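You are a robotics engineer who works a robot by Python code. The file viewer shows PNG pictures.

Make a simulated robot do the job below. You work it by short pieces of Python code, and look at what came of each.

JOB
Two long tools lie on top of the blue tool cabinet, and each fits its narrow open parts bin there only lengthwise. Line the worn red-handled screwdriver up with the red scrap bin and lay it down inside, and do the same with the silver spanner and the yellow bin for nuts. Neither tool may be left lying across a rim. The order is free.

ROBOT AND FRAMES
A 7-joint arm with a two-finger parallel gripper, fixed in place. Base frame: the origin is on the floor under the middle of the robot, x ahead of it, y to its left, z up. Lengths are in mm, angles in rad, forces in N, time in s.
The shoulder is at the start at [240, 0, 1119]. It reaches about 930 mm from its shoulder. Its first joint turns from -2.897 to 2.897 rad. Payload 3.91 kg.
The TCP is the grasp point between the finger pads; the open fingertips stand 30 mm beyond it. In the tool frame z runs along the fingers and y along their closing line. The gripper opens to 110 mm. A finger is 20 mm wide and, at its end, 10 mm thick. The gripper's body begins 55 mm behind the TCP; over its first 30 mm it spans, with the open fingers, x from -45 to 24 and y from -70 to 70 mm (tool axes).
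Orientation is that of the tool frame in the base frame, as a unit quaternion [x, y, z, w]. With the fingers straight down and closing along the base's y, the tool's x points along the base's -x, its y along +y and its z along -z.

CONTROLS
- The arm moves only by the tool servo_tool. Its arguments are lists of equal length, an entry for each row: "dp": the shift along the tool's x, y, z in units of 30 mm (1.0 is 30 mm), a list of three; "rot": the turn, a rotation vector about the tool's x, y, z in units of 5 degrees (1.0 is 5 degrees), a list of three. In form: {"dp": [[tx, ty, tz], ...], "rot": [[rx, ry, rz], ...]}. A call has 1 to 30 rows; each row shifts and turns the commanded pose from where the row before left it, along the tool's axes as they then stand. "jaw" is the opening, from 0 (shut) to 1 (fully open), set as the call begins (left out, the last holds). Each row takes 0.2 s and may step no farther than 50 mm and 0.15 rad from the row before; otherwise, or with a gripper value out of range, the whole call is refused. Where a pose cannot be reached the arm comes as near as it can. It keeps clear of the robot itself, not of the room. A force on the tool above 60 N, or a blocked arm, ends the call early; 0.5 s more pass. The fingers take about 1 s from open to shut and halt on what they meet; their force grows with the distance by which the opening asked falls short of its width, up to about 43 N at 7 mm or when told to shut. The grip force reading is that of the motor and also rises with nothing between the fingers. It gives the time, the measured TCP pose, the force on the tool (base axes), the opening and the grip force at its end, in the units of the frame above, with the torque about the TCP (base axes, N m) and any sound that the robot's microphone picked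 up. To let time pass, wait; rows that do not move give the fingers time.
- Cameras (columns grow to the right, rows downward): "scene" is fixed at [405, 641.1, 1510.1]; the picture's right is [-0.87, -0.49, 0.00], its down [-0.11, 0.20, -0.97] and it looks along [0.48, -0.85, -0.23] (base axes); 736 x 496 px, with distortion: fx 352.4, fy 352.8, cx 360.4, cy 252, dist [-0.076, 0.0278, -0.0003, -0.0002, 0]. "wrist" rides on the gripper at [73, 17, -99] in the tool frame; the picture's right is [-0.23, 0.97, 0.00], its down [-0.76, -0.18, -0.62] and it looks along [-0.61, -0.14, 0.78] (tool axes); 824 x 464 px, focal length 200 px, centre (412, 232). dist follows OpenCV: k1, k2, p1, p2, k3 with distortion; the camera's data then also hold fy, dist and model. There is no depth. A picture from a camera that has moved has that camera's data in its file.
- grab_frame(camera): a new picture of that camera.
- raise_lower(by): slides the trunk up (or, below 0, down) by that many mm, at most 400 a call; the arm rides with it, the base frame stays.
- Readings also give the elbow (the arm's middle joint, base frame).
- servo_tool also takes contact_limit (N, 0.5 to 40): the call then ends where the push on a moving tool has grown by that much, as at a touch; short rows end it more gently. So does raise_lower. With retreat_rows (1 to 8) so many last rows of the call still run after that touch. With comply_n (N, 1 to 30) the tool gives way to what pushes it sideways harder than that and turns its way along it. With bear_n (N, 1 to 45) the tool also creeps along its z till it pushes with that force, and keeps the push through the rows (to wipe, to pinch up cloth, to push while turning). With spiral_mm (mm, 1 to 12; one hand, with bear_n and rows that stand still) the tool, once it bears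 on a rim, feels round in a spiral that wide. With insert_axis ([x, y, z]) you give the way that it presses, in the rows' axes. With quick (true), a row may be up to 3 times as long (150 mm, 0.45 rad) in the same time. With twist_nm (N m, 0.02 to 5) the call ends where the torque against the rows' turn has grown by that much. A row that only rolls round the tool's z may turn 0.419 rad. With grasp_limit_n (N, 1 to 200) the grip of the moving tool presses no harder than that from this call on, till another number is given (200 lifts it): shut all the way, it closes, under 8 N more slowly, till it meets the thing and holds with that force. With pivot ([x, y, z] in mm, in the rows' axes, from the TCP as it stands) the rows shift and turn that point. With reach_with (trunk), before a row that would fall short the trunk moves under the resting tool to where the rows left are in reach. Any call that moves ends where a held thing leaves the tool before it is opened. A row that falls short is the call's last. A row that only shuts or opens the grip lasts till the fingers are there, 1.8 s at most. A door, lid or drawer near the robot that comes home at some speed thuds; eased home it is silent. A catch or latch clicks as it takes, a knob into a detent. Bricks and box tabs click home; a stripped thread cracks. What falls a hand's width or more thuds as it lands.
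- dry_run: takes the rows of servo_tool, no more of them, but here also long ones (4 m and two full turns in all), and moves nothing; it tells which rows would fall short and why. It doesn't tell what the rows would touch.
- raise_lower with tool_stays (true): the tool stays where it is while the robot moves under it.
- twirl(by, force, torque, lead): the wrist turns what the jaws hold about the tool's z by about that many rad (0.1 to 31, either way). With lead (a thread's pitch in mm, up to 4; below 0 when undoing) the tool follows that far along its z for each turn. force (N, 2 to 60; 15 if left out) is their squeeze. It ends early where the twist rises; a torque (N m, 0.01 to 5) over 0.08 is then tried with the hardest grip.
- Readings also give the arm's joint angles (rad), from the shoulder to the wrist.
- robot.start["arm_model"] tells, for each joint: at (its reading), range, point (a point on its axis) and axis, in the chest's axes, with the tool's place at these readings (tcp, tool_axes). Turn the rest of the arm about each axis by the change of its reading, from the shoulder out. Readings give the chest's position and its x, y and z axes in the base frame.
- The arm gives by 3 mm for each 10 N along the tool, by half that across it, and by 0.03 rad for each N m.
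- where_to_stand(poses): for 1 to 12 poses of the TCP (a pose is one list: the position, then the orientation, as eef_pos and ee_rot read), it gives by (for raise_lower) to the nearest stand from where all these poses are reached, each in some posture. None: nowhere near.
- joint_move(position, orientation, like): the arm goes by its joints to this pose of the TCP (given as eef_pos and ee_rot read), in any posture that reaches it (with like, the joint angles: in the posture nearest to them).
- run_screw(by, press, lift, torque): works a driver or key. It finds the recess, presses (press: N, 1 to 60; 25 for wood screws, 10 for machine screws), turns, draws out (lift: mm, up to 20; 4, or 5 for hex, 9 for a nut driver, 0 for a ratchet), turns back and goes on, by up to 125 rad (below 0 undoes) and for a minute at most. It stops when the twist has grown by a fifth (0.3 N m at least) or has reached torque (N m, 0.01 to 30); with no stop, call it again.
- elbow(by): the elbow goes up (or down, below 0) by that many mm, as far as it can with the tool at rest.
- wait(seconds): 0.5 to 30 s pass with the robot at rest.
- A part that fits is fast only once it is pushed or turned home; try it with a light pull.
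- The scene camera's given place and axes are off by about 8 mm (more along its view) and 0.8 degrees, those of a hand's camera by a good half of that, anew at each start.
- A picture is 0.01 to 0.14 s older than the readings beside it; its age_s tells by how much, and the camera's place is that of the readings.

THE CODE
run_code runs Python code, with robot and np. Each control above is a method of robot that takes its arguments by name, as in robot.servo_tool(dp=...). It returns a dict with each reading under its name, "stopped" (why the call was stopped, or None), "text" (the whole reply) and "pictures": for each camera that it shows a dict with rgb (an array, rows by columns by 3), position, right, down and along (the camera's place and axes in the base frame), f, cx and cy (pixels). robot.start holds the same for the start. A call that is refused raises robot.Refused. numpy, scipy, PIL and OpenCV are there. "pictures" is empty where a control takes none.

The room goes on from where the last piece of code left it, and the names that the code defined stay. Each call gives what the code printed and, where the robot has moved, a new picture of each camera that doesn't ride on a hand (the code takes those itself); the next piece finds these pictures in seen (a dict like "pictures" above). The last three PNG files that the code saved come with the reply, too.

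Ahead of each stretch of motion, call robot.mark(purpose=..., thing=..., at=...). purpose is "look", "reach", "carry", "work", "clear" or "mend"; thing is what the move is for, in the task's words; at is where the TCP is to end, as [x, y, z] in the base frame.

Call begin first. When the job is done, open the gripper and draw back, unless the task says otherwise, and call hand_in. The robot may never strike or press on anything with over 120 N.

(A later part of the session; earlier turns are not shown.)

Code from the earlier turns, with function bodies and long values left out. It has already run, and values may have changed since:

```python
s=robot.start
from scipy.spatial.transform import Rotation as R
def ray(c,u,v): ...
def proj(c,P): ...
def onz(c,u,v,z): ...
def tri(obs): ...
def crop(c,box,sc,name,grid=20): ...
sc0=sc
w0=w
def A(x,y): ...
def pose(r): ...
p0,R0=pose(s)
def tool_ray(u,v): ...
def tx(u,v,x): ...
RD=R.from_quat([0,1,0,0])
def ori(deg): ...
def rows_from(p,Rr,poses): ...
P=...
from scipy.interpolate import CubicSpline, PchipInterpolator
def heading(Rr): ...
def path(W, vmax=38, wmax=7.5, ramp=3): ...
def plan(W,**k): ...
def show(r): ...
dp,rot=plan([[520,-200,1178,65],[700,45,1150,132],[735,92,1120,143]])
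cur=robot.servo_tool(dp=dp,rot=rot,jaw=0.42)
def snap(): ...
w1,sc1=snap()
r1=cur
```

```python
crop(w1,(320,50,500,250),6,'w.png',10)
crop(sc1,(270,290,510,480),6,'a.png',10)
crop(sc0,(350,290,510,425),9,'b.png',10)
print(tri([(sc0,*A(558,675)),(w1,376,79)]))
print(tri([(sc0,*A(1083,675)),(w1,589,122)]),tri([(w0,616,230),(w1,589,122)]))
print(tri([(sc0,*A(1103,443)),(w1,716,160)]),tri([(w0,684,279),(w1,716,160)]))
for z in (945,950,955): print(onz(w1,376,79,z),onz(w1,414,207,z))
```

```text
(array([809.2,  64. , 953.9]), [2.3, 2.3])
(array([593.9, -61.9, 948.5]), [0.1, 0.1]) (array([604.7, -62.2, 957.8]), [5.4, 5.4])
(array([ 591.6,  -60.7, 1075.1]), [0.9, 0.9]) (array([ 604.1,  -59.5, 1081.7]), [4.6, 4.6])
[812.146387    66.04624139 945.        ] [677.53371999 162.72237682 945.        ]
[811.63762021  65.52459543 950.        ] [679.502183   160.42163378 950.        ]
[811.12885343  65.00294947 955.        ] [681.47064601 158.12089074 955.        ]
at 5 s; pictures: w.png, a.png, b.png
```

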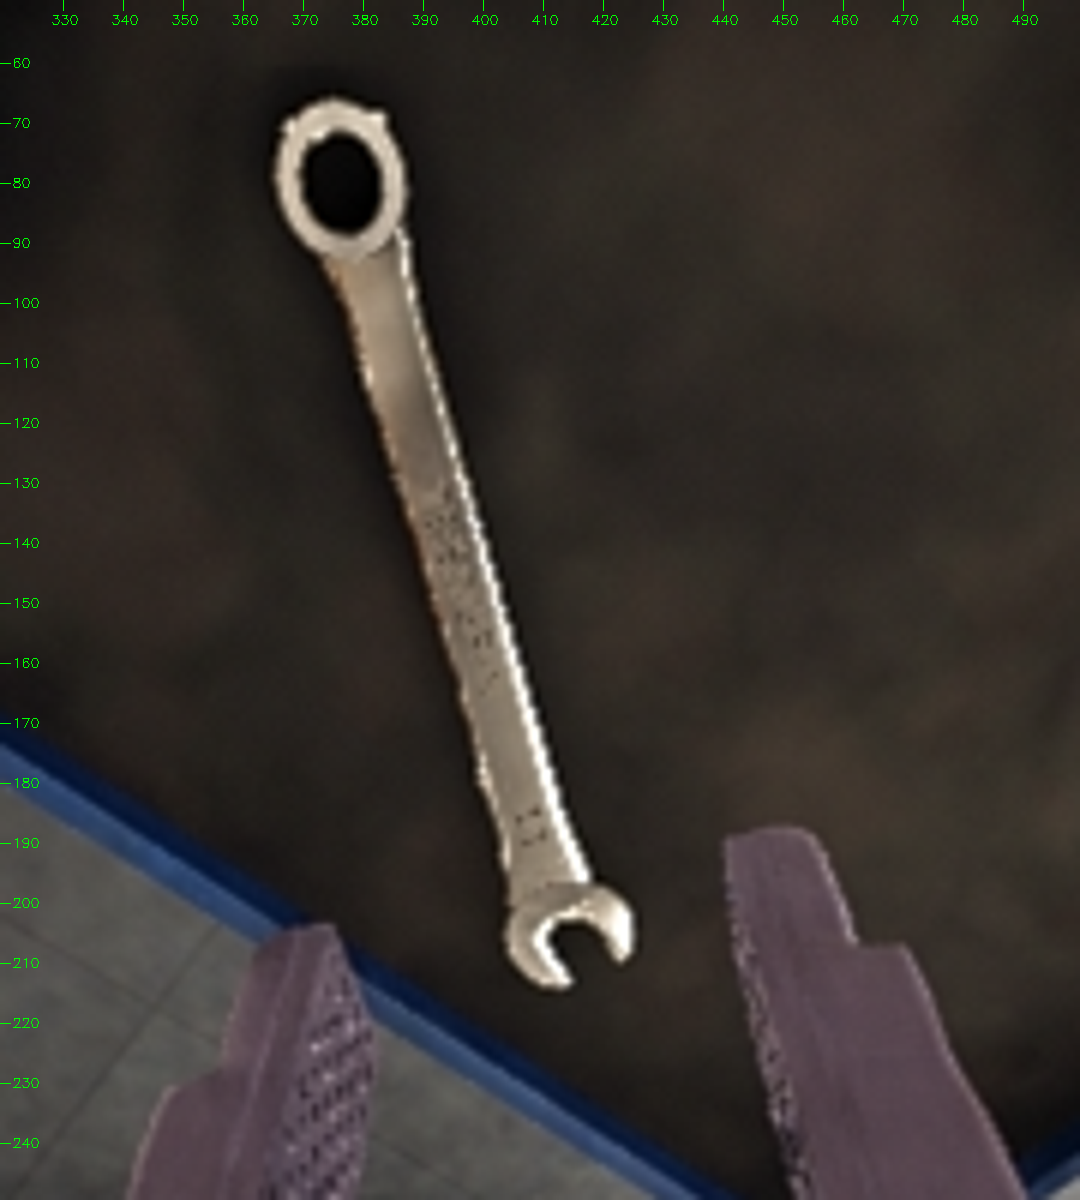

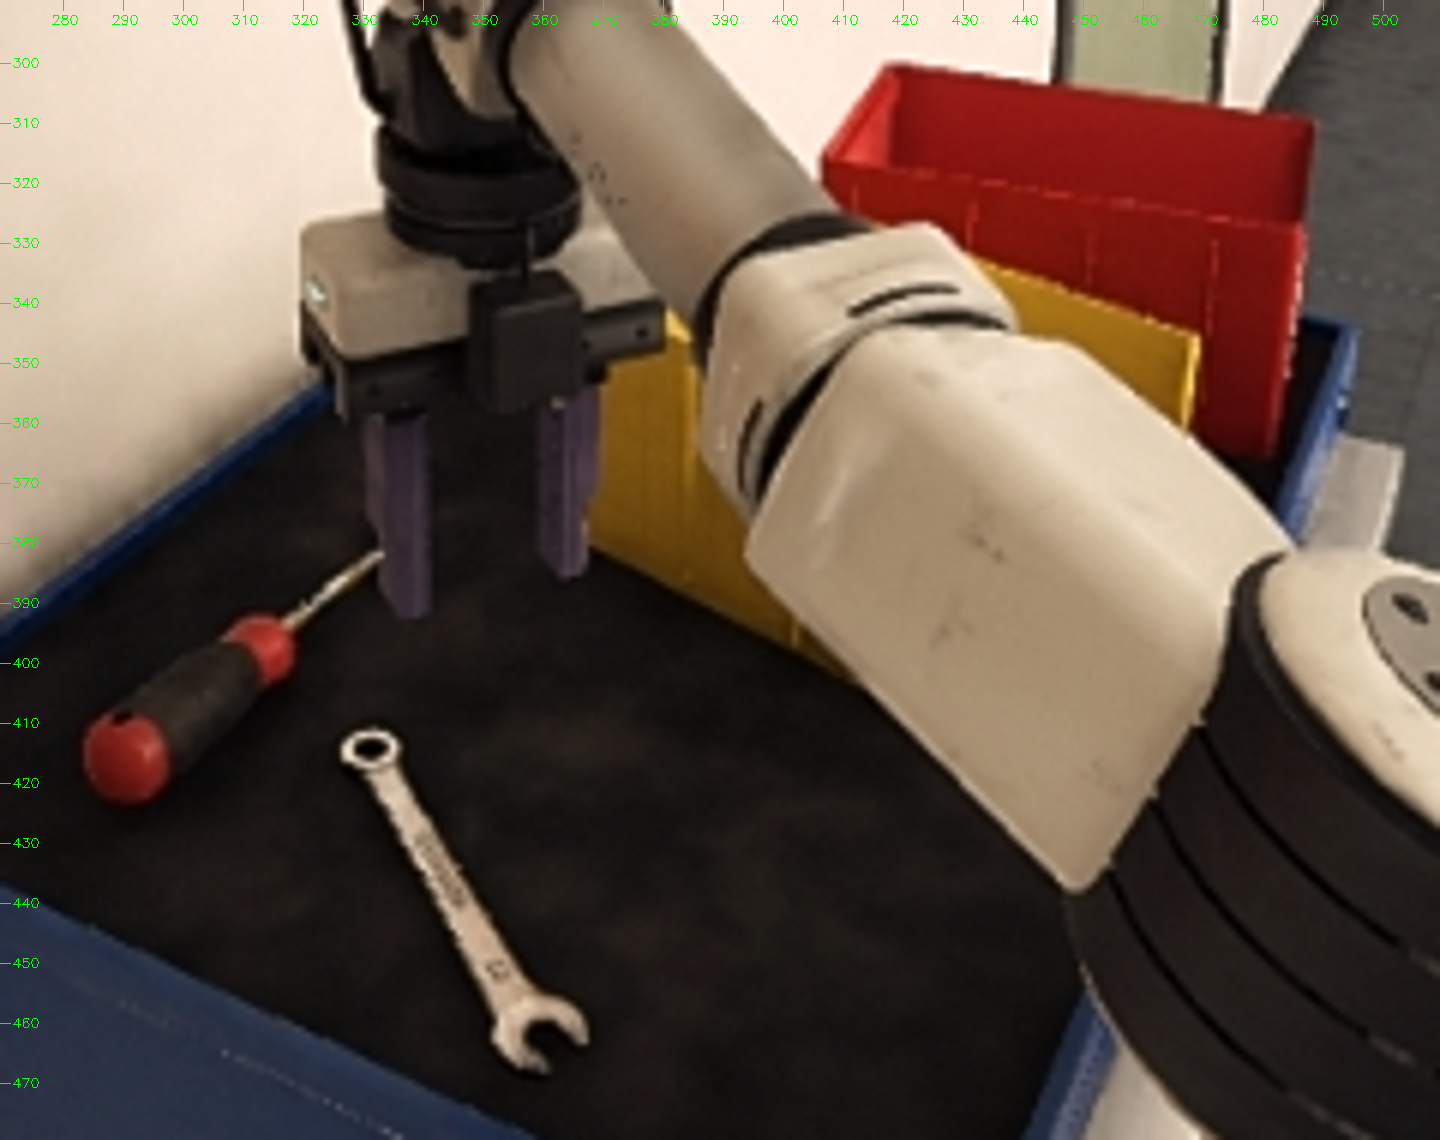

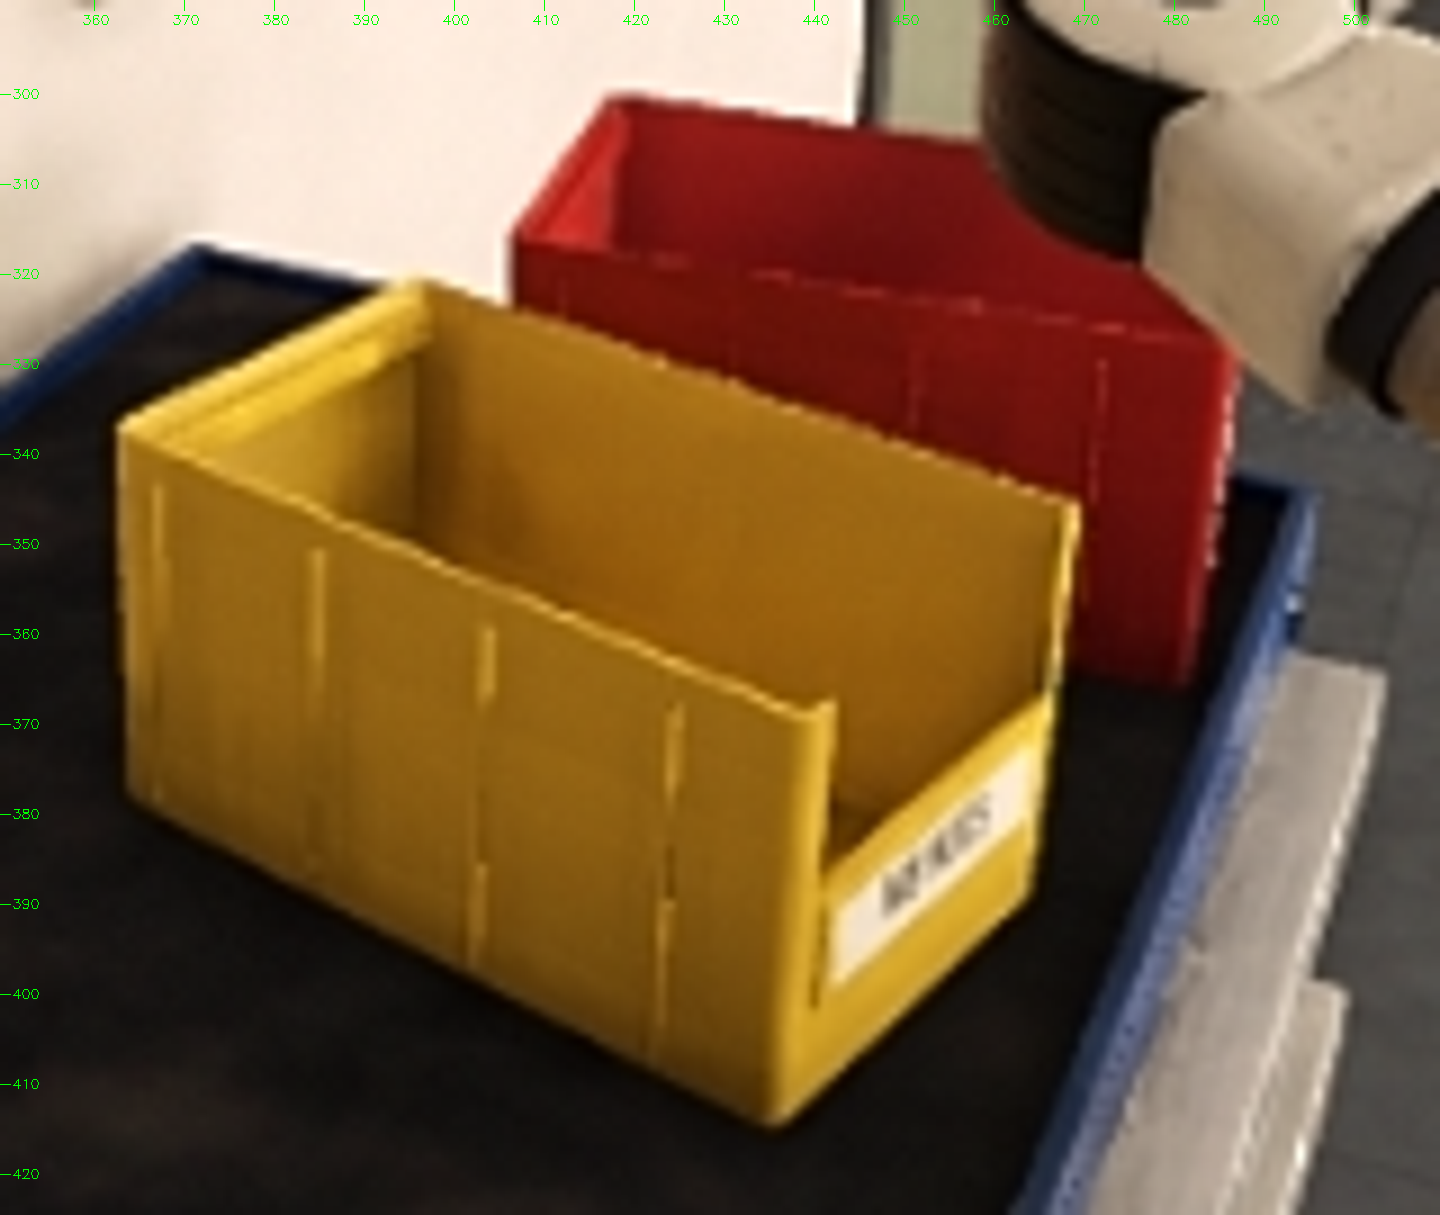

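```python
from scipy.optimize import least_squares
views={'s':(sc0,None),'w0':(w0,s),'w1':(w1,r1)}
def corr(c,r,x):
    c=dict(c)
    if r is None: dt=x[0:3];dR=R.from_rotvec(x[3:6])
    else:
        Rr=pose(r)[1];dt=Rr.apply(x[6:9]);dR=R.from_rotvec(Rr.apply(x[9:12]))
    c['position']=c['position']+dt
    for k in('right','down','along'): c[k]=dR.apply(c[k])
    return c
def T(r,p): 
    a,b=pose(r);return a+b.apply(p)
known=[('w0',s,[10,55,30],(486.7,179.3)),('w0',s,[10,-55,30],(333.5,211.8)),('w0',s,[-10,-55,30],(344.3,232)),('w0',s,[-10,55,30],(486.5,203)),
('w1',r1,[10,23.15,30],(440,189.3)),('w1',r1,[10,-23.15,30],(374.7,203.4)),('w1',r1,[-10,-23.15,30],(381.9,224)),
('s',r1,[-10,-28,30],(338,391.8)),('s',r1,[-10,28,30],(364.5,385.2)),('s',s,[0,65,30],(566.3,317)),('s',s,[-10,-55,30],(562,302.3))]
feat={'ring':{'s':(331.3,414.1),'w1':(376.1,79.3)},
'jawroot':{'s':(358.8,459.3),'w1':(414.2,202.7)},
'ybfl':{'s':(435.8,414.7),'w0':(615.5,229.5),'w1':(588.7,122.5)},
'ytfl':{'s':(439.8,368.6),'w0':(684.5,279),'w1':(716,160.5)},
'cabBL':{'s':(234.5,421.5),'w0':(662.5,316),'w1':(141,64)},
'cabFR':{'s':(495.5,344.2),'w0':(401.5,244)},
'rbfl':{'s':(481.5,365.5),'w0':(477,235.5)},
'hole':{'s':(290,409),'w1':(266,73.5)},
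}
def BA(verbose=True):
    names=list(feat)
    X0=np.concatenate([np.zeros(12)]+[tri([(views[v][0],*uv) for v,uv in feat[n].items()])[0] for n in names])
    def res(x,rep=False):
        C={k:corr(*v,x) for k,v in views.items()}
        o=[x[0:3]/7,x[3:6]/.012,x[6:9]/4,x[9:12]/.007]
        for v,r,p,uv in known:
            e=proj(C[v],T(r,p))[0]-uv;o.append(e/1.0)
            if rep: print('known',v,p,e.round(1))
        for i,n in enumerate(names):
            P=x[12+3*i:15+3*i];es={}
            for v,uv in feat[n].items():
                e=proj(C[v],P)[0]-uv;o.append(e/0.8);es[v]=e.round(1).tolist()
            if rep: print(n,P.round(1),es)
        return np.concatenate(o)
    so=least_squares(res,X0,loss='soft_l1',x_scale='jac')
    if verbose: res(so.x,True);print(so.x[:12].round(4))
    return so.x
X=BA()
C={k:corr(*v,X) for k,v in views.items()}
```

```text
known w0 [10, 55, 30] [-5.   0.4]
known w0 [10, -55, 30] [-1.4 -0. ]
known w0 [-10, -55, 30] [-0.6  0.2]
known w0 [-10, 55, 30] [-4.3  1.7]
known w1 [10, 23.15, 30] [ 1.9 -0.7]
known w1 [10, -23.15, 30] [ 3.9 -1.1]
known w1 [-10, -23.15, 30] [ 5.1 -0.1]
known s [-10, -28, 30] [ 1.7 -0.2]
known s [-10, 28, 30] [ 0.9 -0.2]
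known s [0, 65, 30] [ 0.2 -0.3]
known s [-10, -55, 30] [ 0.1 -0.5]
ring [810.2  58.3 967.4] {'s': [0.3, 0.0], 'w1': [-0.1, -0.0]}
jawroot [690.4 141.8 963.9] {'s': [-0.1, 0.0], 'w1': [0.1, 0.0]}
ybfl [601.1 -63.7 959.3] {'s': [-0.6, 0.5], 'w0': [0.0, -0.0], 'w1': [0.3, 0.1]}
ytfl [ 600.3  -61.  1083. ] {'s': [-1.7, 0.4], 'w0': [-0.0, -0.4], 'w1': [0.2, 0.1]}
cabBL [986.8 189.8 967.8] {'s': [-0.3, -0.3], 'w0': [-0.0, 0.0], 'w1': [0.1, -0.0]}
cabFR [ 532.4 -486.9  965.3] {'s': [-0.0, -0.0], 'w0': [0.0, -0.0]}
rbfl [ 548.1 -334.9  962.9] {'s': [-0.1, -0.1], 'w0': [0.0, -0.1]}
hole [884.8 114.6 990. ] {'s': [0.2, 0.1], 'w1': [-0.1, 0.0]}
[ 1.0382e+00 -4.0967e+00  5.8900e-02 -8.7000e-03 -9.2000e-03  1.3000e-03
  2.5789e+00  1.1890e+00  8.6460e-01 -1.1500e-02  4.8000e-03 -9.0000e-04]
at 5 s; pictures: none, as the robot has not moved
```

```python
for c,r in((w0,s),(w1,r1)):
    p,Rr=pose(r)
    print(Rr.inv().apply(c['position']-p).round(2),[Rr.inv().apply(c[k]).round(4) for k in('right','down','along')])
print(r1['text'])
g=robot.grab_frame(camera='wrist');print(g['text'],g['taken']);print({k:v for k,v in g['pictures']['wrist'].items() if k!='rgb'});print({k:v for k,v in w1.items() if k!='rgb'})
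```

```text
[ 72.5   19.4  -98.76] [array([-0.228 ,  0.9737,  0.0015]), array([-0.7622, -0.1776, -0.6226]), array([-0.6059, -0.1431,  0.7825])]
[ 73.24  14.8  -98.64] [array([-2.299e-01,  9.732e-01,  3.000e-04]), array([-0.7597, -0.1793, -0.625 ]), array([-0.6082, -0.1439,  0.7807])]
clock: 5.1
eef_pos: [735.5, 93.3, 1117.6]
ee_rot: [0.948, -0.318, 0.003, 0.001]
wrist_force: [0.2, -0.1, -0.1]
torque: [0.0, 0.01, 0.01]
opening: 46.3
gripper_force: 0.1
joint angles: [-1.056, 1.873, 1.321, 1.637, 1.246, 1.784, -0.007]
elbow: [436.2, 280.8, 1234.4]
joints allow a turn about the tool's z of: [2.967, -3.142]
trunk travel left (down, up): [-634.0, 48.0]
chest position: [140.0, 0.2, 1119.5]
chest axes: [[1.0, 0.0, 0.0], [0.0, 1.0, 0.0], [0.0, 0.0, 1.0]]
taken 
{'position': array([ 784.5,   37.7, 1216.7]), 'right': array([-0.7703, -0.6377, -0.0018]), 'down': array([-0.5011,  0.6035,  0.6202]), 'along': array([-0.3944,  0.4786, -0.7845]), 'f': 199.8, 'cx': 412.0, 'cy': 232.0, 'age_s': 0.035}
{'position': array([ 784.5,   37.7, 1216.7]), 'right': array([-0.7703, -0.6377, -0.0018]), 'down': array([-0.5011,  0.6035,  0.6202]), 'along': array([-0.3944,  0.4786, -0.7845]), 'f': 199.8, 'cx': 412.0, 'cy': 232.0, 'age_s': 0.035}
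at 5 s; pictures: none, as the robot has not moved
```

```python
MP=np.array([73,17,-99.]);MR=R.from_matrix(np.array([[-0.229,0.9735,0.0],[-0.761,-0.179,-0.6238],[-0.607,-0.143,0.7816]]).T)
def toolpose(c,r):
    p,Rr=pose(r)
    Rc=R.from_matrix(np.c_[c['right'],c['down'],c['along']])*MR.inv()
    pc=c['position']-Rc.apply(MP)
    return (p+pc)/2,Rr*R.from_rotvec((Rr.inv()*Rc).as_rotvec()/2),pc
am=s['arm_model']
def fk(r):
    q=np.array(r['joint angles']);P=np.array(am['tcp']);Rr=R.from_matrix(np.array(am['tool_axes']).T)
    for i in range(6,-1,-1):
        a=np.array(am['axis'][i]);Ri=R.from_rotvec(a/np.linalg.norm(a)*(q[i]-am['at'][i]));P=Ri.apply(P-am['point'][i])+am['point'][i];Rr=Ri*Rr
    return P+r['chest position'],Rr
for c,r in((w0,s),(w1,r1)): print(r['eef_pos'],toolpose(c,r)[2].round(1),fk(r)[0].round(1))
WV={'w0':(w0,s),'w1':(w1,r1)}
known=[(v,'w0' if r is s else 'w1',p,uv) for v,r,p,uv in known]
def cams(x):
    C={'s':corr(sc0,None,x)};TP={}
    for i,(k,(c,r)) in enumerate(WV.items()):
        p,Rr,_=TP0[k];d=x[12+6*i:18+6*i]
        p=p+d[:3];Rr=R.from_rotvec(d[3:])*Rr;TP[k]=(p,Rr)
        M=(Rr*R.from_rotvec(x[9:12])*MR).as_matrix()
        C[k]=dict(c,position=p+Rr.apply(MP+x[6:9]),right=M[:,0],down=M[:,1],along=M[:,2])
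    return C,TP
def BA(verbose=True,extra=None):
    global TP0,C,TP,F
    TP0={k:toolpose(*v) for k,v in WV.items()}
    names=list(feat);n0=12+6*len(WV)
    C0,_=cams(np.zeros(n0))
    X0=np.concatenate([np.zeros(n0)]+[tri([(C0[v],*uv) for v,uv in feat[n].items()])[0] for n in names])
    def res(x,rep=False):
        C,TP=cams(x)
        o=[x[0:3]/7,x[3:6]/.012,x[6:9]/4,x[9:12]/.007,(x[12:n0].reshape(-1,6)/[1.2,1.2,1.2,.002,.002,.002]).ravel()]
        for v,k,p,uv in known:
            e=proj(C[v],TP[k][0]+TP[k][1].apply(p))[0]-uv;o.append(e/1.0)
            if rep: print('known',v,p,e.round(1))
        for i,n in enumerate(names):
            P=x[n0+3*i:n0+3+3*i];es={}
            for v,uv in feat[n].items():
                e=proj(C[v],P)[0]-uv;o.append(e/0.8);es[v]=e.round(1).tolist()
            if rep: print(n,P.round(1),es)
        if extra: o.append(np.array(extra({n:x[n0+3*i:n0+3+3*i] for i,n in enumerate(names)})))
        return np.concatenate(o)
    so=least_squares(res,X0,loss='soft_l1',x_scale='jac',max_nfev=60)
    if verbose: res(so.x,True);print(so.x[:n0].reshape(-1,6).round(4))
    C,TP=cams(so.x);F={n:so.x[n0+3*i:n0+3+3*i] for i,n in enumerate(names)}
    return so.x
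np.set_printoptions(suppress=True)
X=BA()
```

```text
[347.6, -427.9, 1174.1] [ 347.9 -425.5 1173.8] [ 347.2 -427.3 1174.6]
[735.5, 93.3, 1117.6] [ 737.    95.1 1117.4] [ 735.7   93.7 1118.7]
known w0 [10, 55, 30] [-0.5 -0.3]
known w0 [10, -55, 30] [ 0.1 -0.4]
known w0 [-10, -55, 30] [0.8 0.1]
known w0 [-10, 55, 30] [-0.3  1.5]
known w1 [10, 23.15, 30] [-1.2 -0.2]
known w1 [10, -23.15, 30] [-0.1 -0.7]
known w1 [-10, -23.15, 30] [1.4 0.6]
known s [-10, -28, 30] [ 0.7 -0.6]
known s [-10, 28, 30] [-0.1 -0.6]
known s [0, 65, 30] [0.3 0. ]
known s [-10, -55, 30] [ 0.1 -0.4]
ring [808.4  58.2 967. ] {'s': [0.3, 0.0], 'w1': [-0.1, -0.0]}
jawroot [689.1 140.8 963.6] {'s': [0.1, -0.0], 'w1': [-0.1, -0.0]}
ybfl [600.1 -64.7 958.3] {'s': [-0.4, 0.6], 'w0': [-0.1, 0.1], 'w1': [0.2, 0.1]}
ytfl [ 599.   -62.  1081.6] {'s': [-1.2, 0.6], 'w0': [0.0, -0.3], 'w1': [0.2, 0.1]}
cabBL [983.2 189.7 967.4] {'s': [-0.1, -0.1], 'w0': [-0.0, 0.0], 'w1': [0.0, -0.0]}
cabFR [ 531.8 -486.3  964.7] {'s': [-0.1, -0.1], 'w0': [0.0, -0.1]}
rbfl [ 547.5 -335.3  961.9] {'s': [-0.1, -0.1], 'w0': [0.0, -0.1]}
hole [882.3 114.6 989.6] {'s': [0.3, 0.2], 'w1': [-0.1, 0.0]}
[[ 3.2439 -6.6241 -0.4591 -0.0076 -0.0058  0.0005]
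 [ 1.4301  0.6457  3.2107 -0.0127  0.0045 -0.0054]
 [-0.0898  0.1076 -0.6395 -0.0002  0.0003  0.0001]
 [ 0.003   0.0342  0.6593 -0.0005  0.0004  0.0001]]
at 5 s; pictures: none, as the robot has not moved
```

```python
def est(r,c=None):
    p,Rr=pose(r);pf,Rf=fk(r)
    ps=[p,pf];Rs=[Rr,Rf]
    if c is not None:
        Rc=R.from_matrix(np.c_[c['right'],c['down'],c['along']])*MR.inv();ps.append(c['position']-Rc.apply(MP));Rs.append(Rc)
    return np.mean(ps,0),R.concatenate(Rs).mean()
def plan(W,c=None,**k):
    p,Rr=est(cur,c);h=heading(Rr);h+=360*round((W[0][3]-h)/360)
    return rows_from(p,Rr,path([[*p,h]]+list(W),**k))
for uv in [(382.5,100),(389,126),(396,150),(407.5,188)]: print(onz(C['w1'],*uv,964).round(1))
dp,rot=plan([[746,100.5,1060,145],[747,101,1018,145.3]],w1,vmax=28,ramp=2)
robot.mark(purpose='reach',thing='silver spanner',at=[747,101,1018])
cur=robot.servo_tool(dp=dp,rot=rot,jaw=0.36);show(cur)
w2,sc2=snap();r2=cur;print(est(cur,w2)[0])
crop(w2,(280,20,560,300),4,'w.png',10)
crop(sc2,(270,340,450,480),7,'a.png',10)
crop(w2,(0,0,824,464),2,'b.png',40)
```

```text
[793.9  68.5 964. ]
[774.3  84.  964. ]
[752.6  99.6 964. ]
[710.8 129.1 964. ]
{'stopped': None, 'clock': 6.7, 'eef_pos': [745.3, 100.2, 1016.8], 'wrist_force': [-0.3, 0.0, 0.4], 'torque': [-0.03, -0.03, 0.02], 'opening': 39.3, 'gripper_force': 0.0, 'joint angles': [-1.061, 1.752, 1.468, 1.702, 1.372, 1.655, -0.052], 'elbow': [443.8, 290.9, 1188.9]} heading 145.34 z axis [-0.0088 -0.0014 -1.    ]
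[ 746.05946742  100.0816325  1017.19070154]
at 7 s; pictures: scene, w.png, a.png, b.png
```

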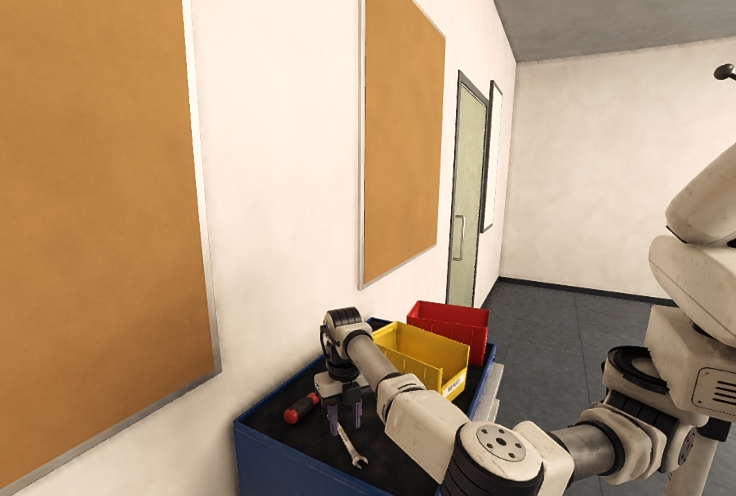

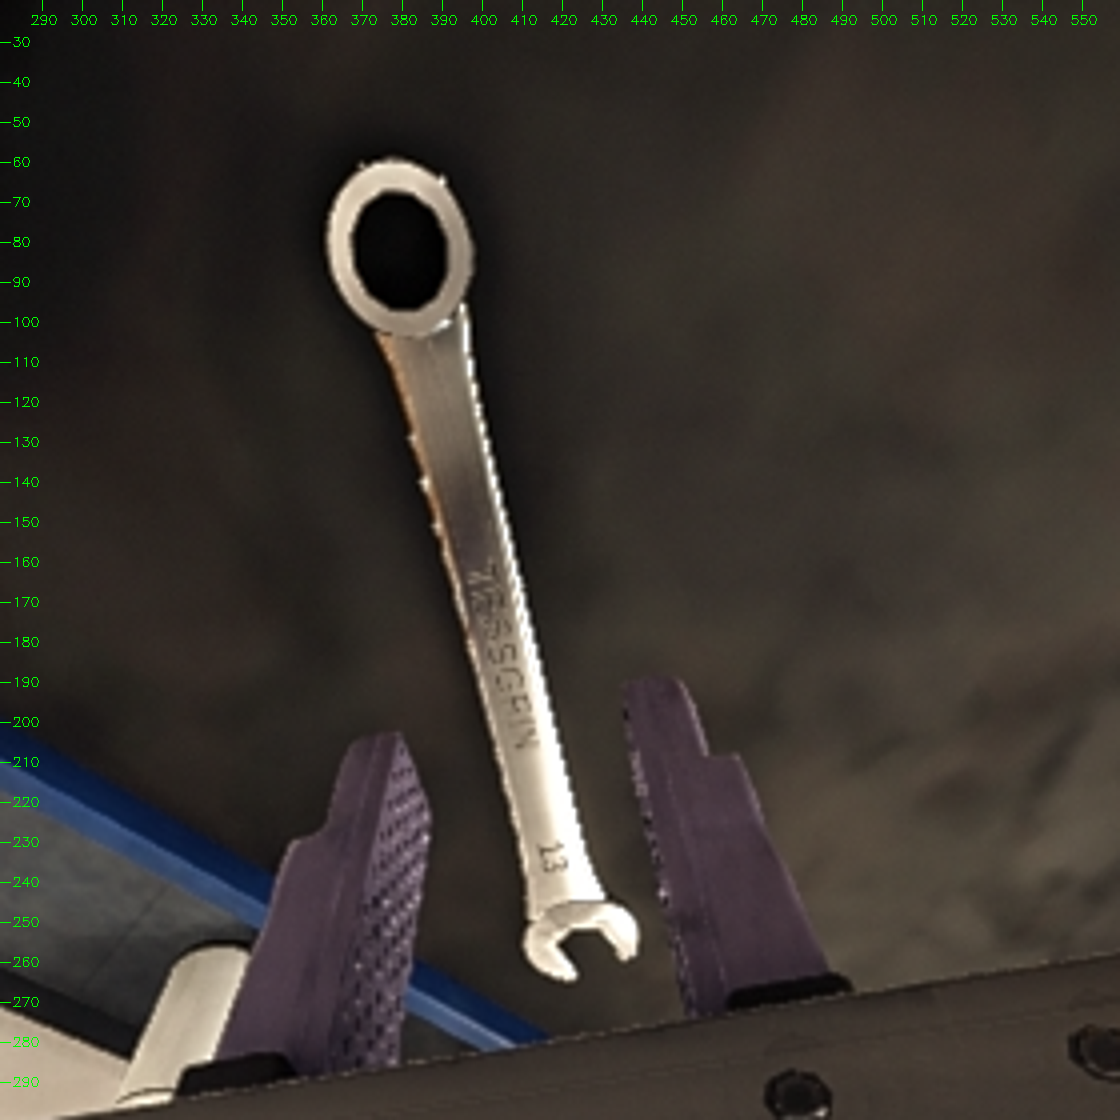

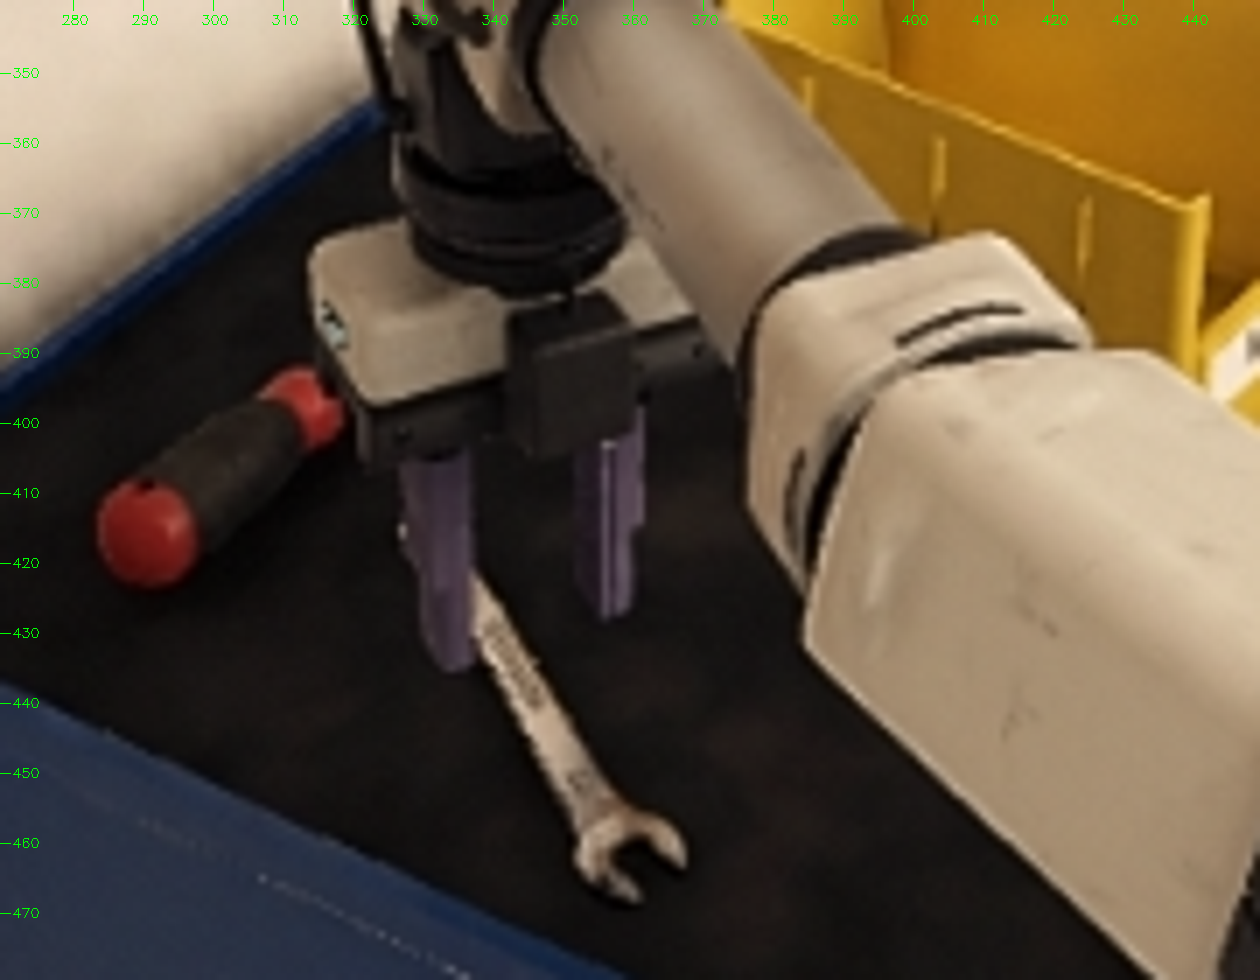

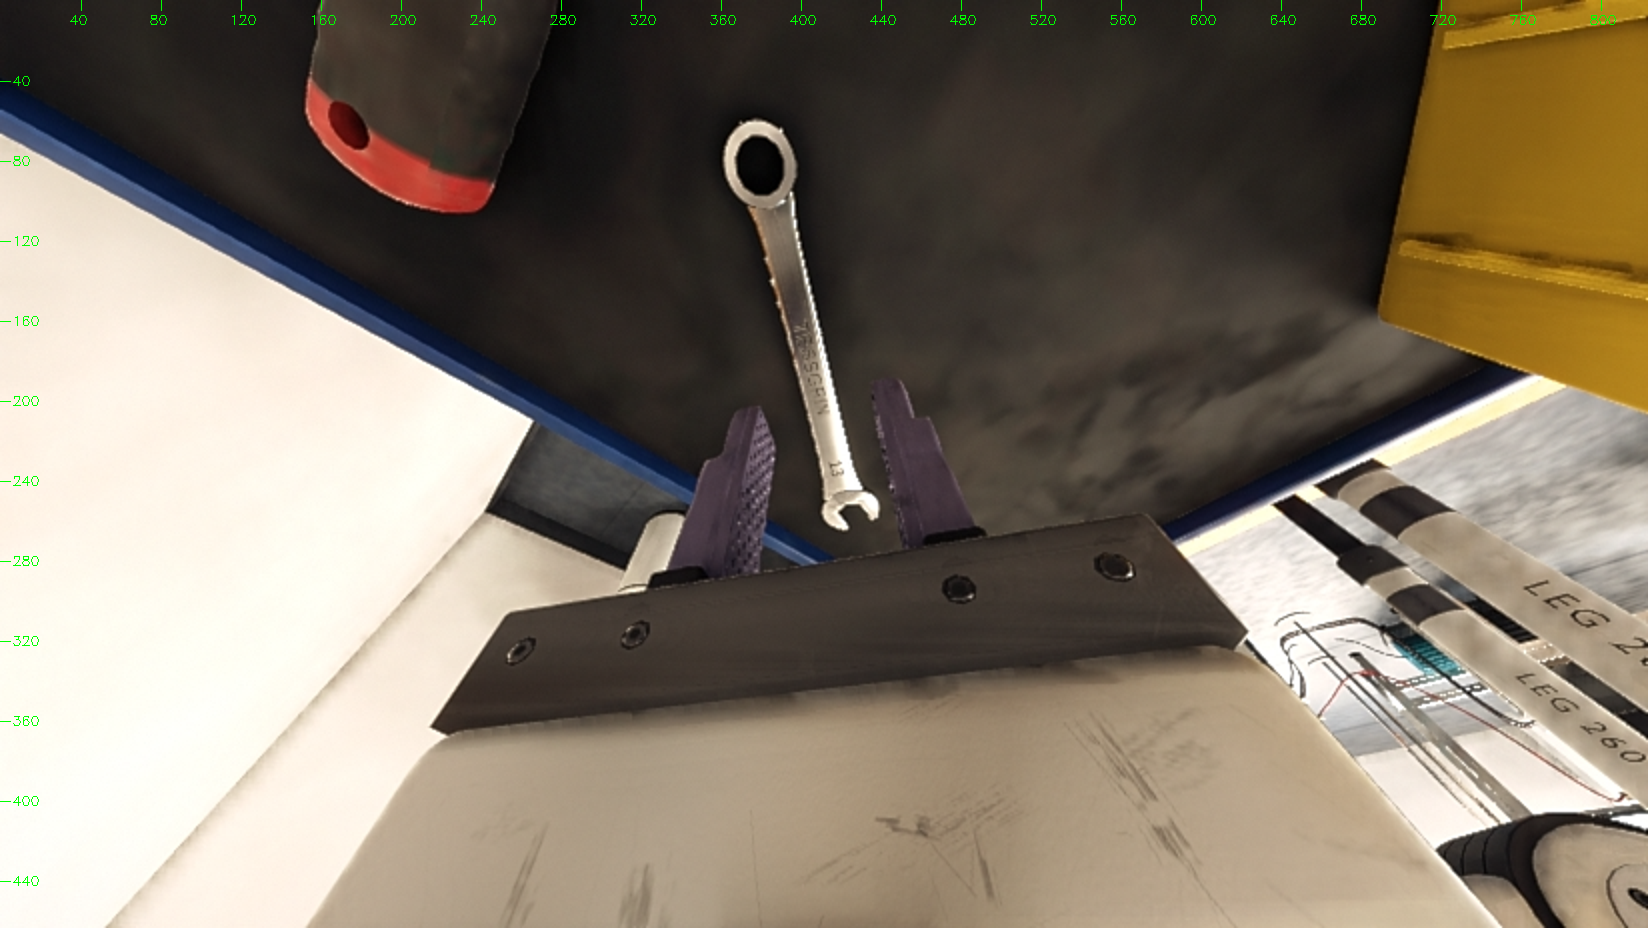

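```python
WV['w2']=(w2,r2)
feat['ring']['w2']=(379.3,82);feat['jawroot']['w2']=(425.3,251.3);feat['ybfl']['w2']=(688.5,159.5);feat['hole']['w2']=(173,62)
known+=[('s','w2',[-10,-24.7,30],(335,435)),('s','w2',[-10,24.7,30],(358,427.3))]
def toolpose(c,r): return (*est(r,c),None)
X=BA()
p,Rr=TP['w2']
for uv in [(377,59),(387,112),(395.5,143),(404.5,180),(417,230),(429,263)]: 
    q=onz(C['w2'],*uv,963);print(q.round(1),Rr.inv().apply(q-p).round(1))
```

```text
known w0 [10, 55, 30] [-0.7 -0.3]
known w0 [10, -55, 30] [ 0.3 -0.4]
known w0 [-10, -55, 30] [1.  0.1]
known w0 [-10, 55, 30] [-0.5  1.4]
known w1 [10, 23.15, 30] [-1.3 -0.2]
known w1 [10, -23.15, 30] [ 0.  -0.7]
known w1 [-10, -23.15, 30] [1.5 0.6]
known s [-10, -28, 30] [ 0.7 -0.2]
known s [-10, 28, 30] [ 0.  -0.2]
known s [0, 65, 30] [0.4 0.1]
known s [-10, -55, 30] [ 0.1 -0.4]
known s [-10, -24.7, 30] [ 0.3 -0.9]
known s [-10, 24.7, 30] [-1.  -0.6]
ring [807.8  57.5 968. ] {'s': [0.2, 0.0], 'w1': [-0.3, 0.1], 'w2': [0.1, -0.1]}
jawroot [688.8 139.5 964. ] {'s': [0.2, 0.1], 'w1': [-0.0, -0.3], 'w2': [-0.1, 0.2]}
ybfl [599.8 -65.3 959.1] {'s': [-0.4, 0.6], 'w0': [-0.1, 0.2], 'w1': [0.2, -0.0], 'w2': [-0.0, 0.1]}
ytfl [ 598.7  -62.6 1082.2] {'s': [-1.1, 0.6], 'w0': [0.0, -0.3], 'w1': [0.2, 0.1]}
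cabBL [981.9 188.3 968.3] {'s': [-0.0, -0.0], 'w0': [0.0, -0.1], 'w1': [0.0, -0.0]}
cabFR [ 531.4 -486.6  965.3] {'s': [-0.1, -0.1], 'w0': [0.0, -0.1]}
rbfl [ 547.1 -335.6  962.5] {'s': [-0.1, -0.1], 'w0': [0.0, -0.1]}
hole [881.5 113.7 989.7] {'s': [0.3, 0.5], 'w1': [0.3, 0.1], 'w2': [-0.2, -0.1]}
[[ 4.4863 -8.3742 -1.3583 -0.0082 -0.0056 -0.0007]
 [ 1.6006  0.5946  2.9053 -0.0137  0.0044 -0.0048]
 [-0.0093  0.0911 -0.6235 -0.0003  0.0003  0.0002]
 [-0.4165 -0.4081  0.202  -0.0007  0.0006  0.0004]
 [ 0.3008  0.4897  0.4163  0.0001 -0.0002 -0.0005]]
[815.3  50.5 963. ] [85.6  1.6 54. ]
[795.1  67.3 963. ] [59.4 -0.7 54.2]
[779.   78.3 963. ] [39.9 -0.5 54.3]
[756.  95. 963.] [11.5 -1.2 54.5]
[714.  125.1 963. ] [-40.2  -2.   54.9]
[672.6 149.9 963. ] [-88.3   1.2  55.2]
at 7 s; pictures: none, as the robot has not moved
```

```python
p,Rr=est(cur,w2)
zs=[1012,1007,1002,997,994,992,990.5,989,987.5,986,984.5,983,983.8]
poses=[(np.r_[p[:2]+(np.array([746.0,101.5])-p[:2])*min(1,(i+1)/4),z],ori(145)) for i,z in enumerate(zs)]
dp,rot=rows_from(p,Rr,poses)
robot.mark(purpose='reach',thing='silver spanner',at=[746,101.5,989])
cur=robot.servo_tool(dp=dp,rot=rot,contact_limit=3,retreat_rows=1);show(cur);print(cur['text']);print(est(cur)[0])
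w3,sc3=snap();r3=cur
crop(w3,(280,20,560,300),4,'w.png',10)
```

```text
{'stopped': None, 'clock': 9.6, 'eef_pos': [747.6, 99.7, 990.5], 'wrist_force': [-1.1, -0.4, -0.7], 'torque': [-0.03, 0.01, 0.03], 'opening': 39.3, 'gripper_force': 0.1, 'joint angles': [-1.072, 1.717, 1.503, 1.728, 1.414, 1.609, -0.058], 'elbow': [439.7, 297.9, 1172.7]} heading 145.31 z axis [ 0.0032 -0.0031 -1.    ]
clock: 9.6
eef_pos: [747.6, 99.7, 990.5]
ee_rot: [0.954, -0.298, 0.002, 0.001]
wrist_force: [-1.1, -0.4, -0.7]
torque: [-0.03, 0.01, 0.03]
opening: 39.3
gripper_force: 0.1
joint angles: [-1.072, 1.717, 1.503, 1.728, 1.414, 1.609, -0.058]
elbow: [439.7, 297.9, 1172.7]
joints allow a turn about the tool's z of: [2.967, -2.967]
a touch in row 11; it went on from row 13
trunk travel left (down, up): [-634.0, 48.0]
chest position: [140.0, 0.2, 1119.5]
chest axes: [[1.0, 0.0, 0.0], [0.0, 1.0, 0.0], [0.0, 0.0, 1.0]]
[746.93975174 100.22245311 990.44356125]
at 10 s; pictures: scene, w.png
```

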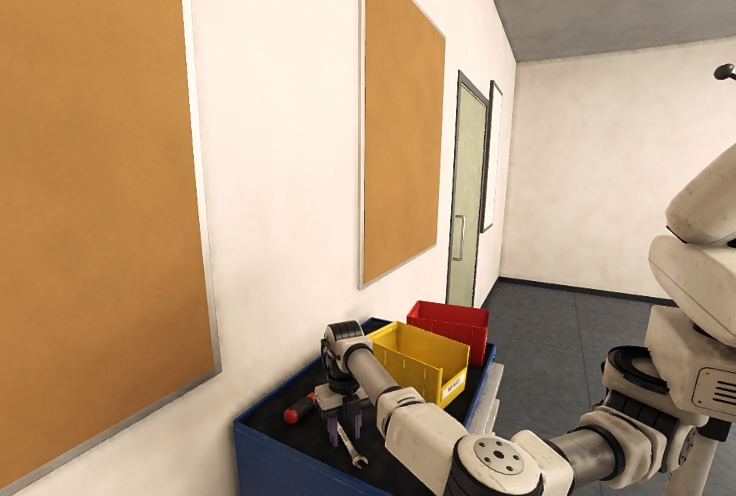

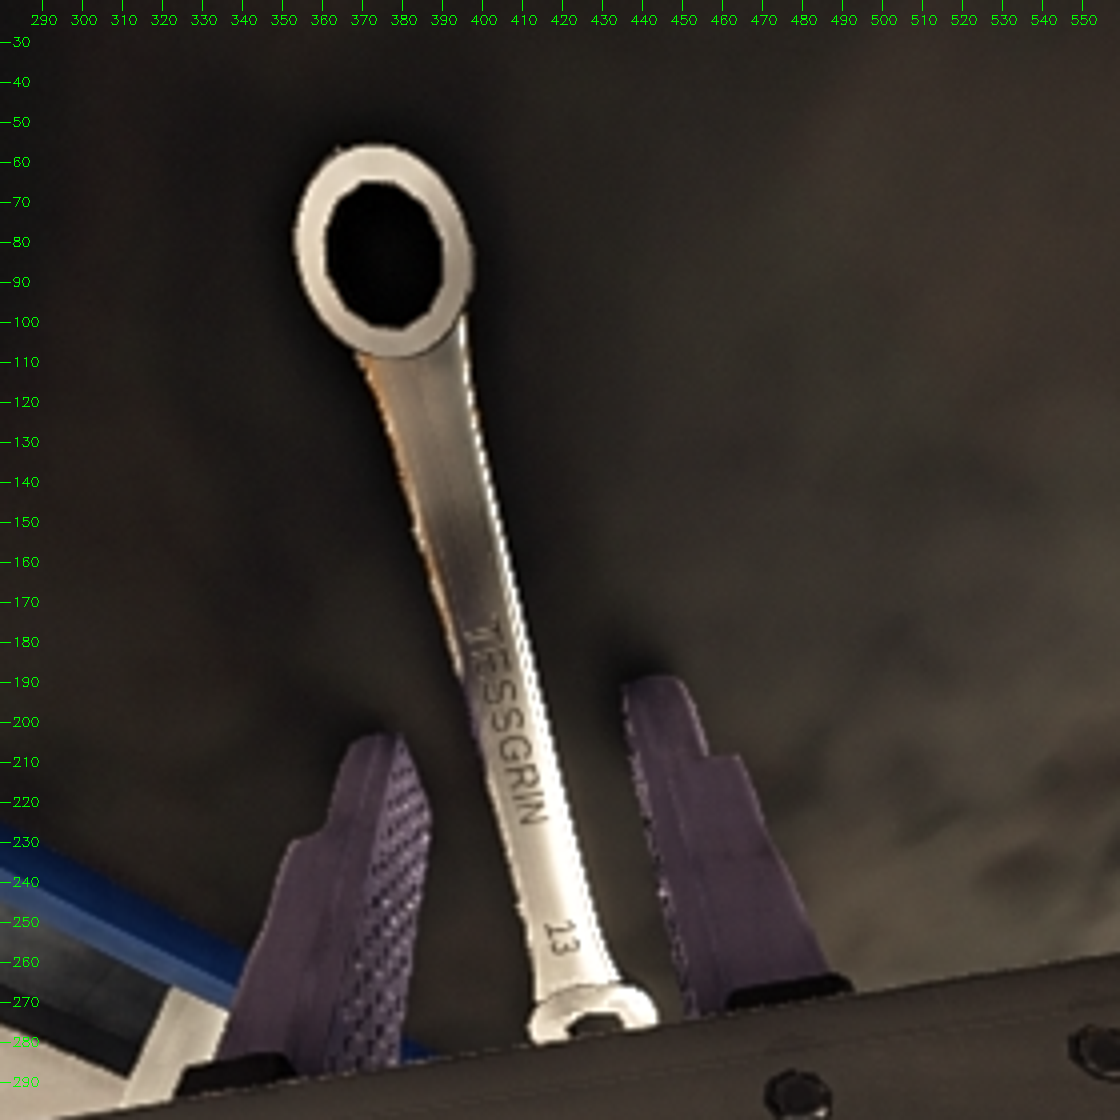

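```python
robot.mark(purpose='reach',thing='silver spanner',at=[747,100,990])
cur=robot.servo_tool(dp=[[0,0,0]],rot=[[0,0,0]],jaw=0,grasp_limit_n=30);show(cur)
w4,sc4=snap();r4=cur
crop(w4,(280,20,560,300),4,'w.png',10)
def B(x,y): return (350+x/9-.5,290+y/9-.5)
Y={k:onz(C['s'],*B(*p),1083.5) for k,p in {'bl':(117,425),'br':(418,277),'fl':(810,716),'fr':(1082,503)}.items()}
print(Y,np.mean(list(Y.values()),0))
def A2(x,y): return (270+x/6-.5,290+y/6-.5)
Rd={k:onz(C['s'],*A2(*p),1083.5) for k,p in {'bl':(820,158),'br':(890,62),'fl':(1308,225),'fr':(1317,118)}.items()}
print(Rd,np.mean(list(Rd.values()),0))
```

```text
{'stopped': None, 'clock': 11.2, 'eef_pos': [745.8, 100.9, 991.2], 'wrist_force': [-0.1, -0.6, -0.2], 'torque': [0.01, 0.0, -0.04], 'opening': 12.4, 'gripper_force': 27.2, 'joint angles': [-1.072, 1.719, 1.503, 1.728, 1.412, 1.611, -0.058], 'elbow': [439.3, 294.8, 1178.5]} heading 145.2 z axis [ 0.0007 -0.0044 -1.    ]
{'bl': array([ 823.86655271, -119.07118705, 1083.5       ]), 'br': array([ 789.14760098, -260.24053348, 1083.5       ]), 'fl': array([ 596.66978959,  -61.86961525, 1083.5       ]), 'fr': array([ 561.86475499, -205.71451824, 1083.5       ])} [ 692.88717457 -161.72396351 1083.5       ]
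{'bl': array([ 775.15715482, -305.52003732, 1083.5       ]), 'br': array([ 792.12241   , -453.21079941, 1083.5       ]), 'fl': array([ 541.42231943, -340.01252098, 1083.5       ]), 'fr': array([ 561.12268245, -480.98426482, 1083.5       ])} [ 667.45614167 -394.93190563 1083.5       ]
at 11 s; pictures: scene, w.png
```

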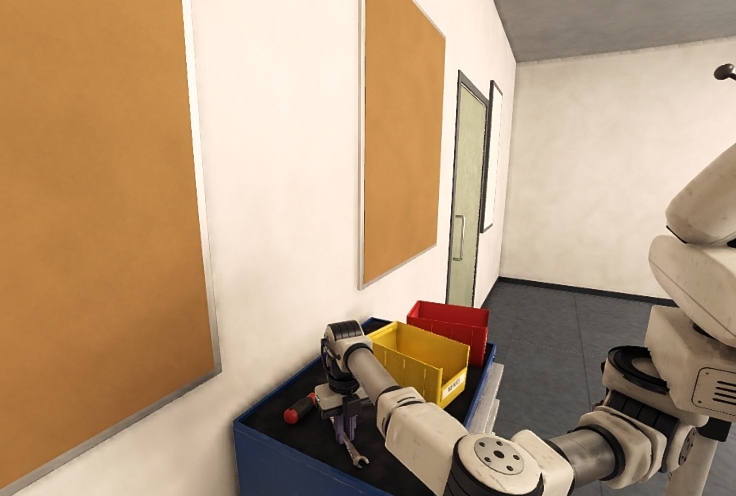

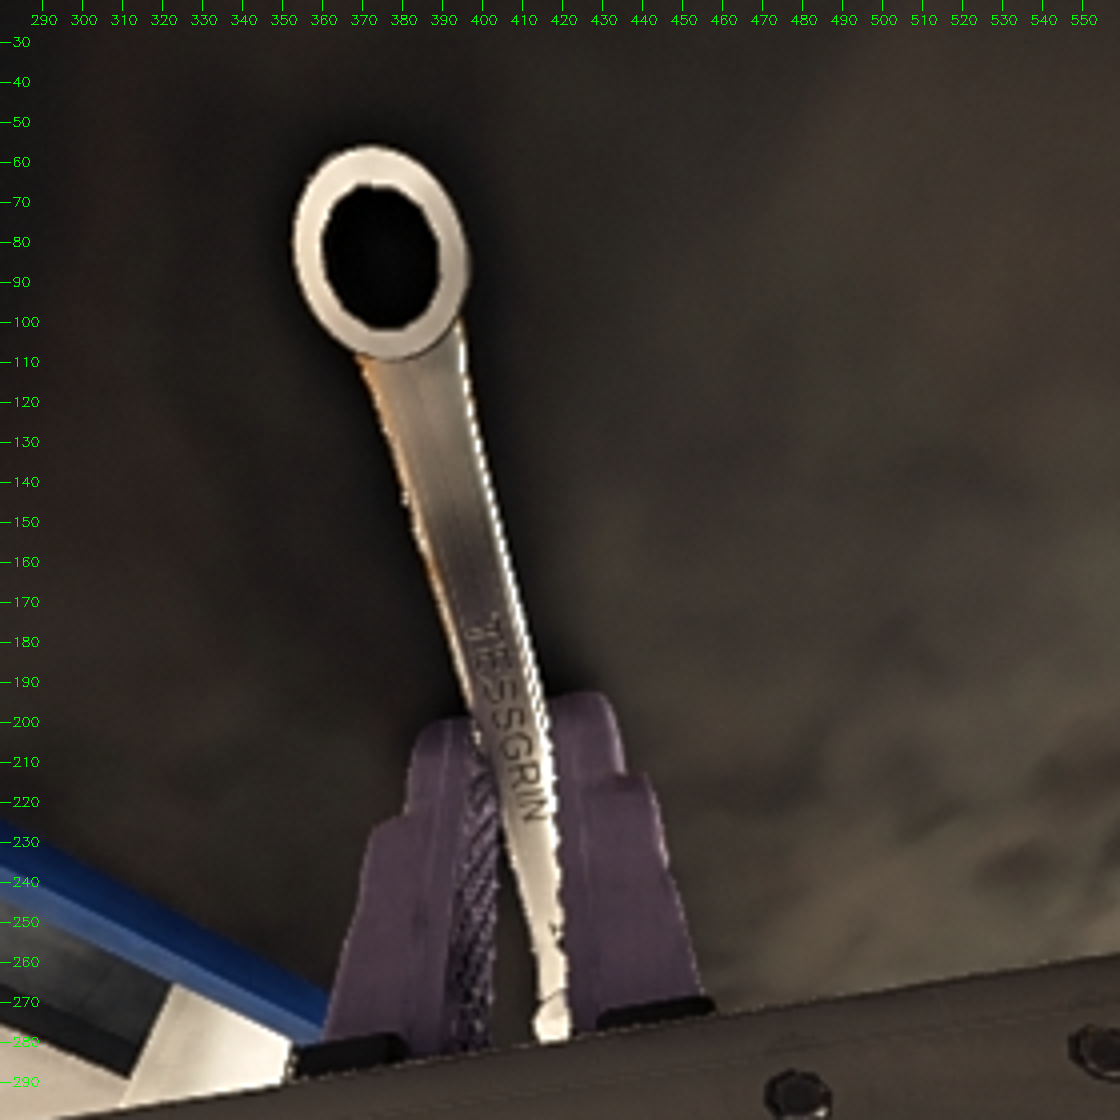

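```python
dp,rot=plan([[746,99,1035,145.5],[738,55,1125,151],[712,-65,1155,161],[688,-160,1150,166.2]],w4,vmax=32,ramp=3)
print(len(dp),robot.dry_run(dp=dp,rot=rot)['text'])
robot.mark(purpose='carry',thing='silver spanner',at=[688,-160,1150])
cur=robot.servo_tool(dp=dp,rot=rot);show(cur)
w5,sc5=snap();r5=cur;print(est(cur,w5)[0])
crop(w5,(0,0,824,464),2,'w.png',40)
crop(sc5,(330,230,530,430),6,'a.png',10)
```

```text
15 every row is in reach
{'stopped': 'stopped in row 8: the held thing left the tool; the commanded pose is now the measured one', 'clock': 13.0, 'eef_pos': [729.3, 26.1, 1137.1], 'wrist_force': [0.8, -0.7, -0.3], 'torque': [0.03, 0.01, -0.03], 'opening': 0.0, 'gripper_force': 4.9, 'joint angles': [-0.955, 1.948, 1.325, 1.66, 1.175, 1.766, -0.328], 'elbow': [457.0, 251.7, 1260.8]} heading 153.51 z axis [ 0.0033  0.0054 -1.    ]
[ 729.80330635   26.07623765 1137.43712091]
at 13 s; pictures: scene, w.png, a.png
```

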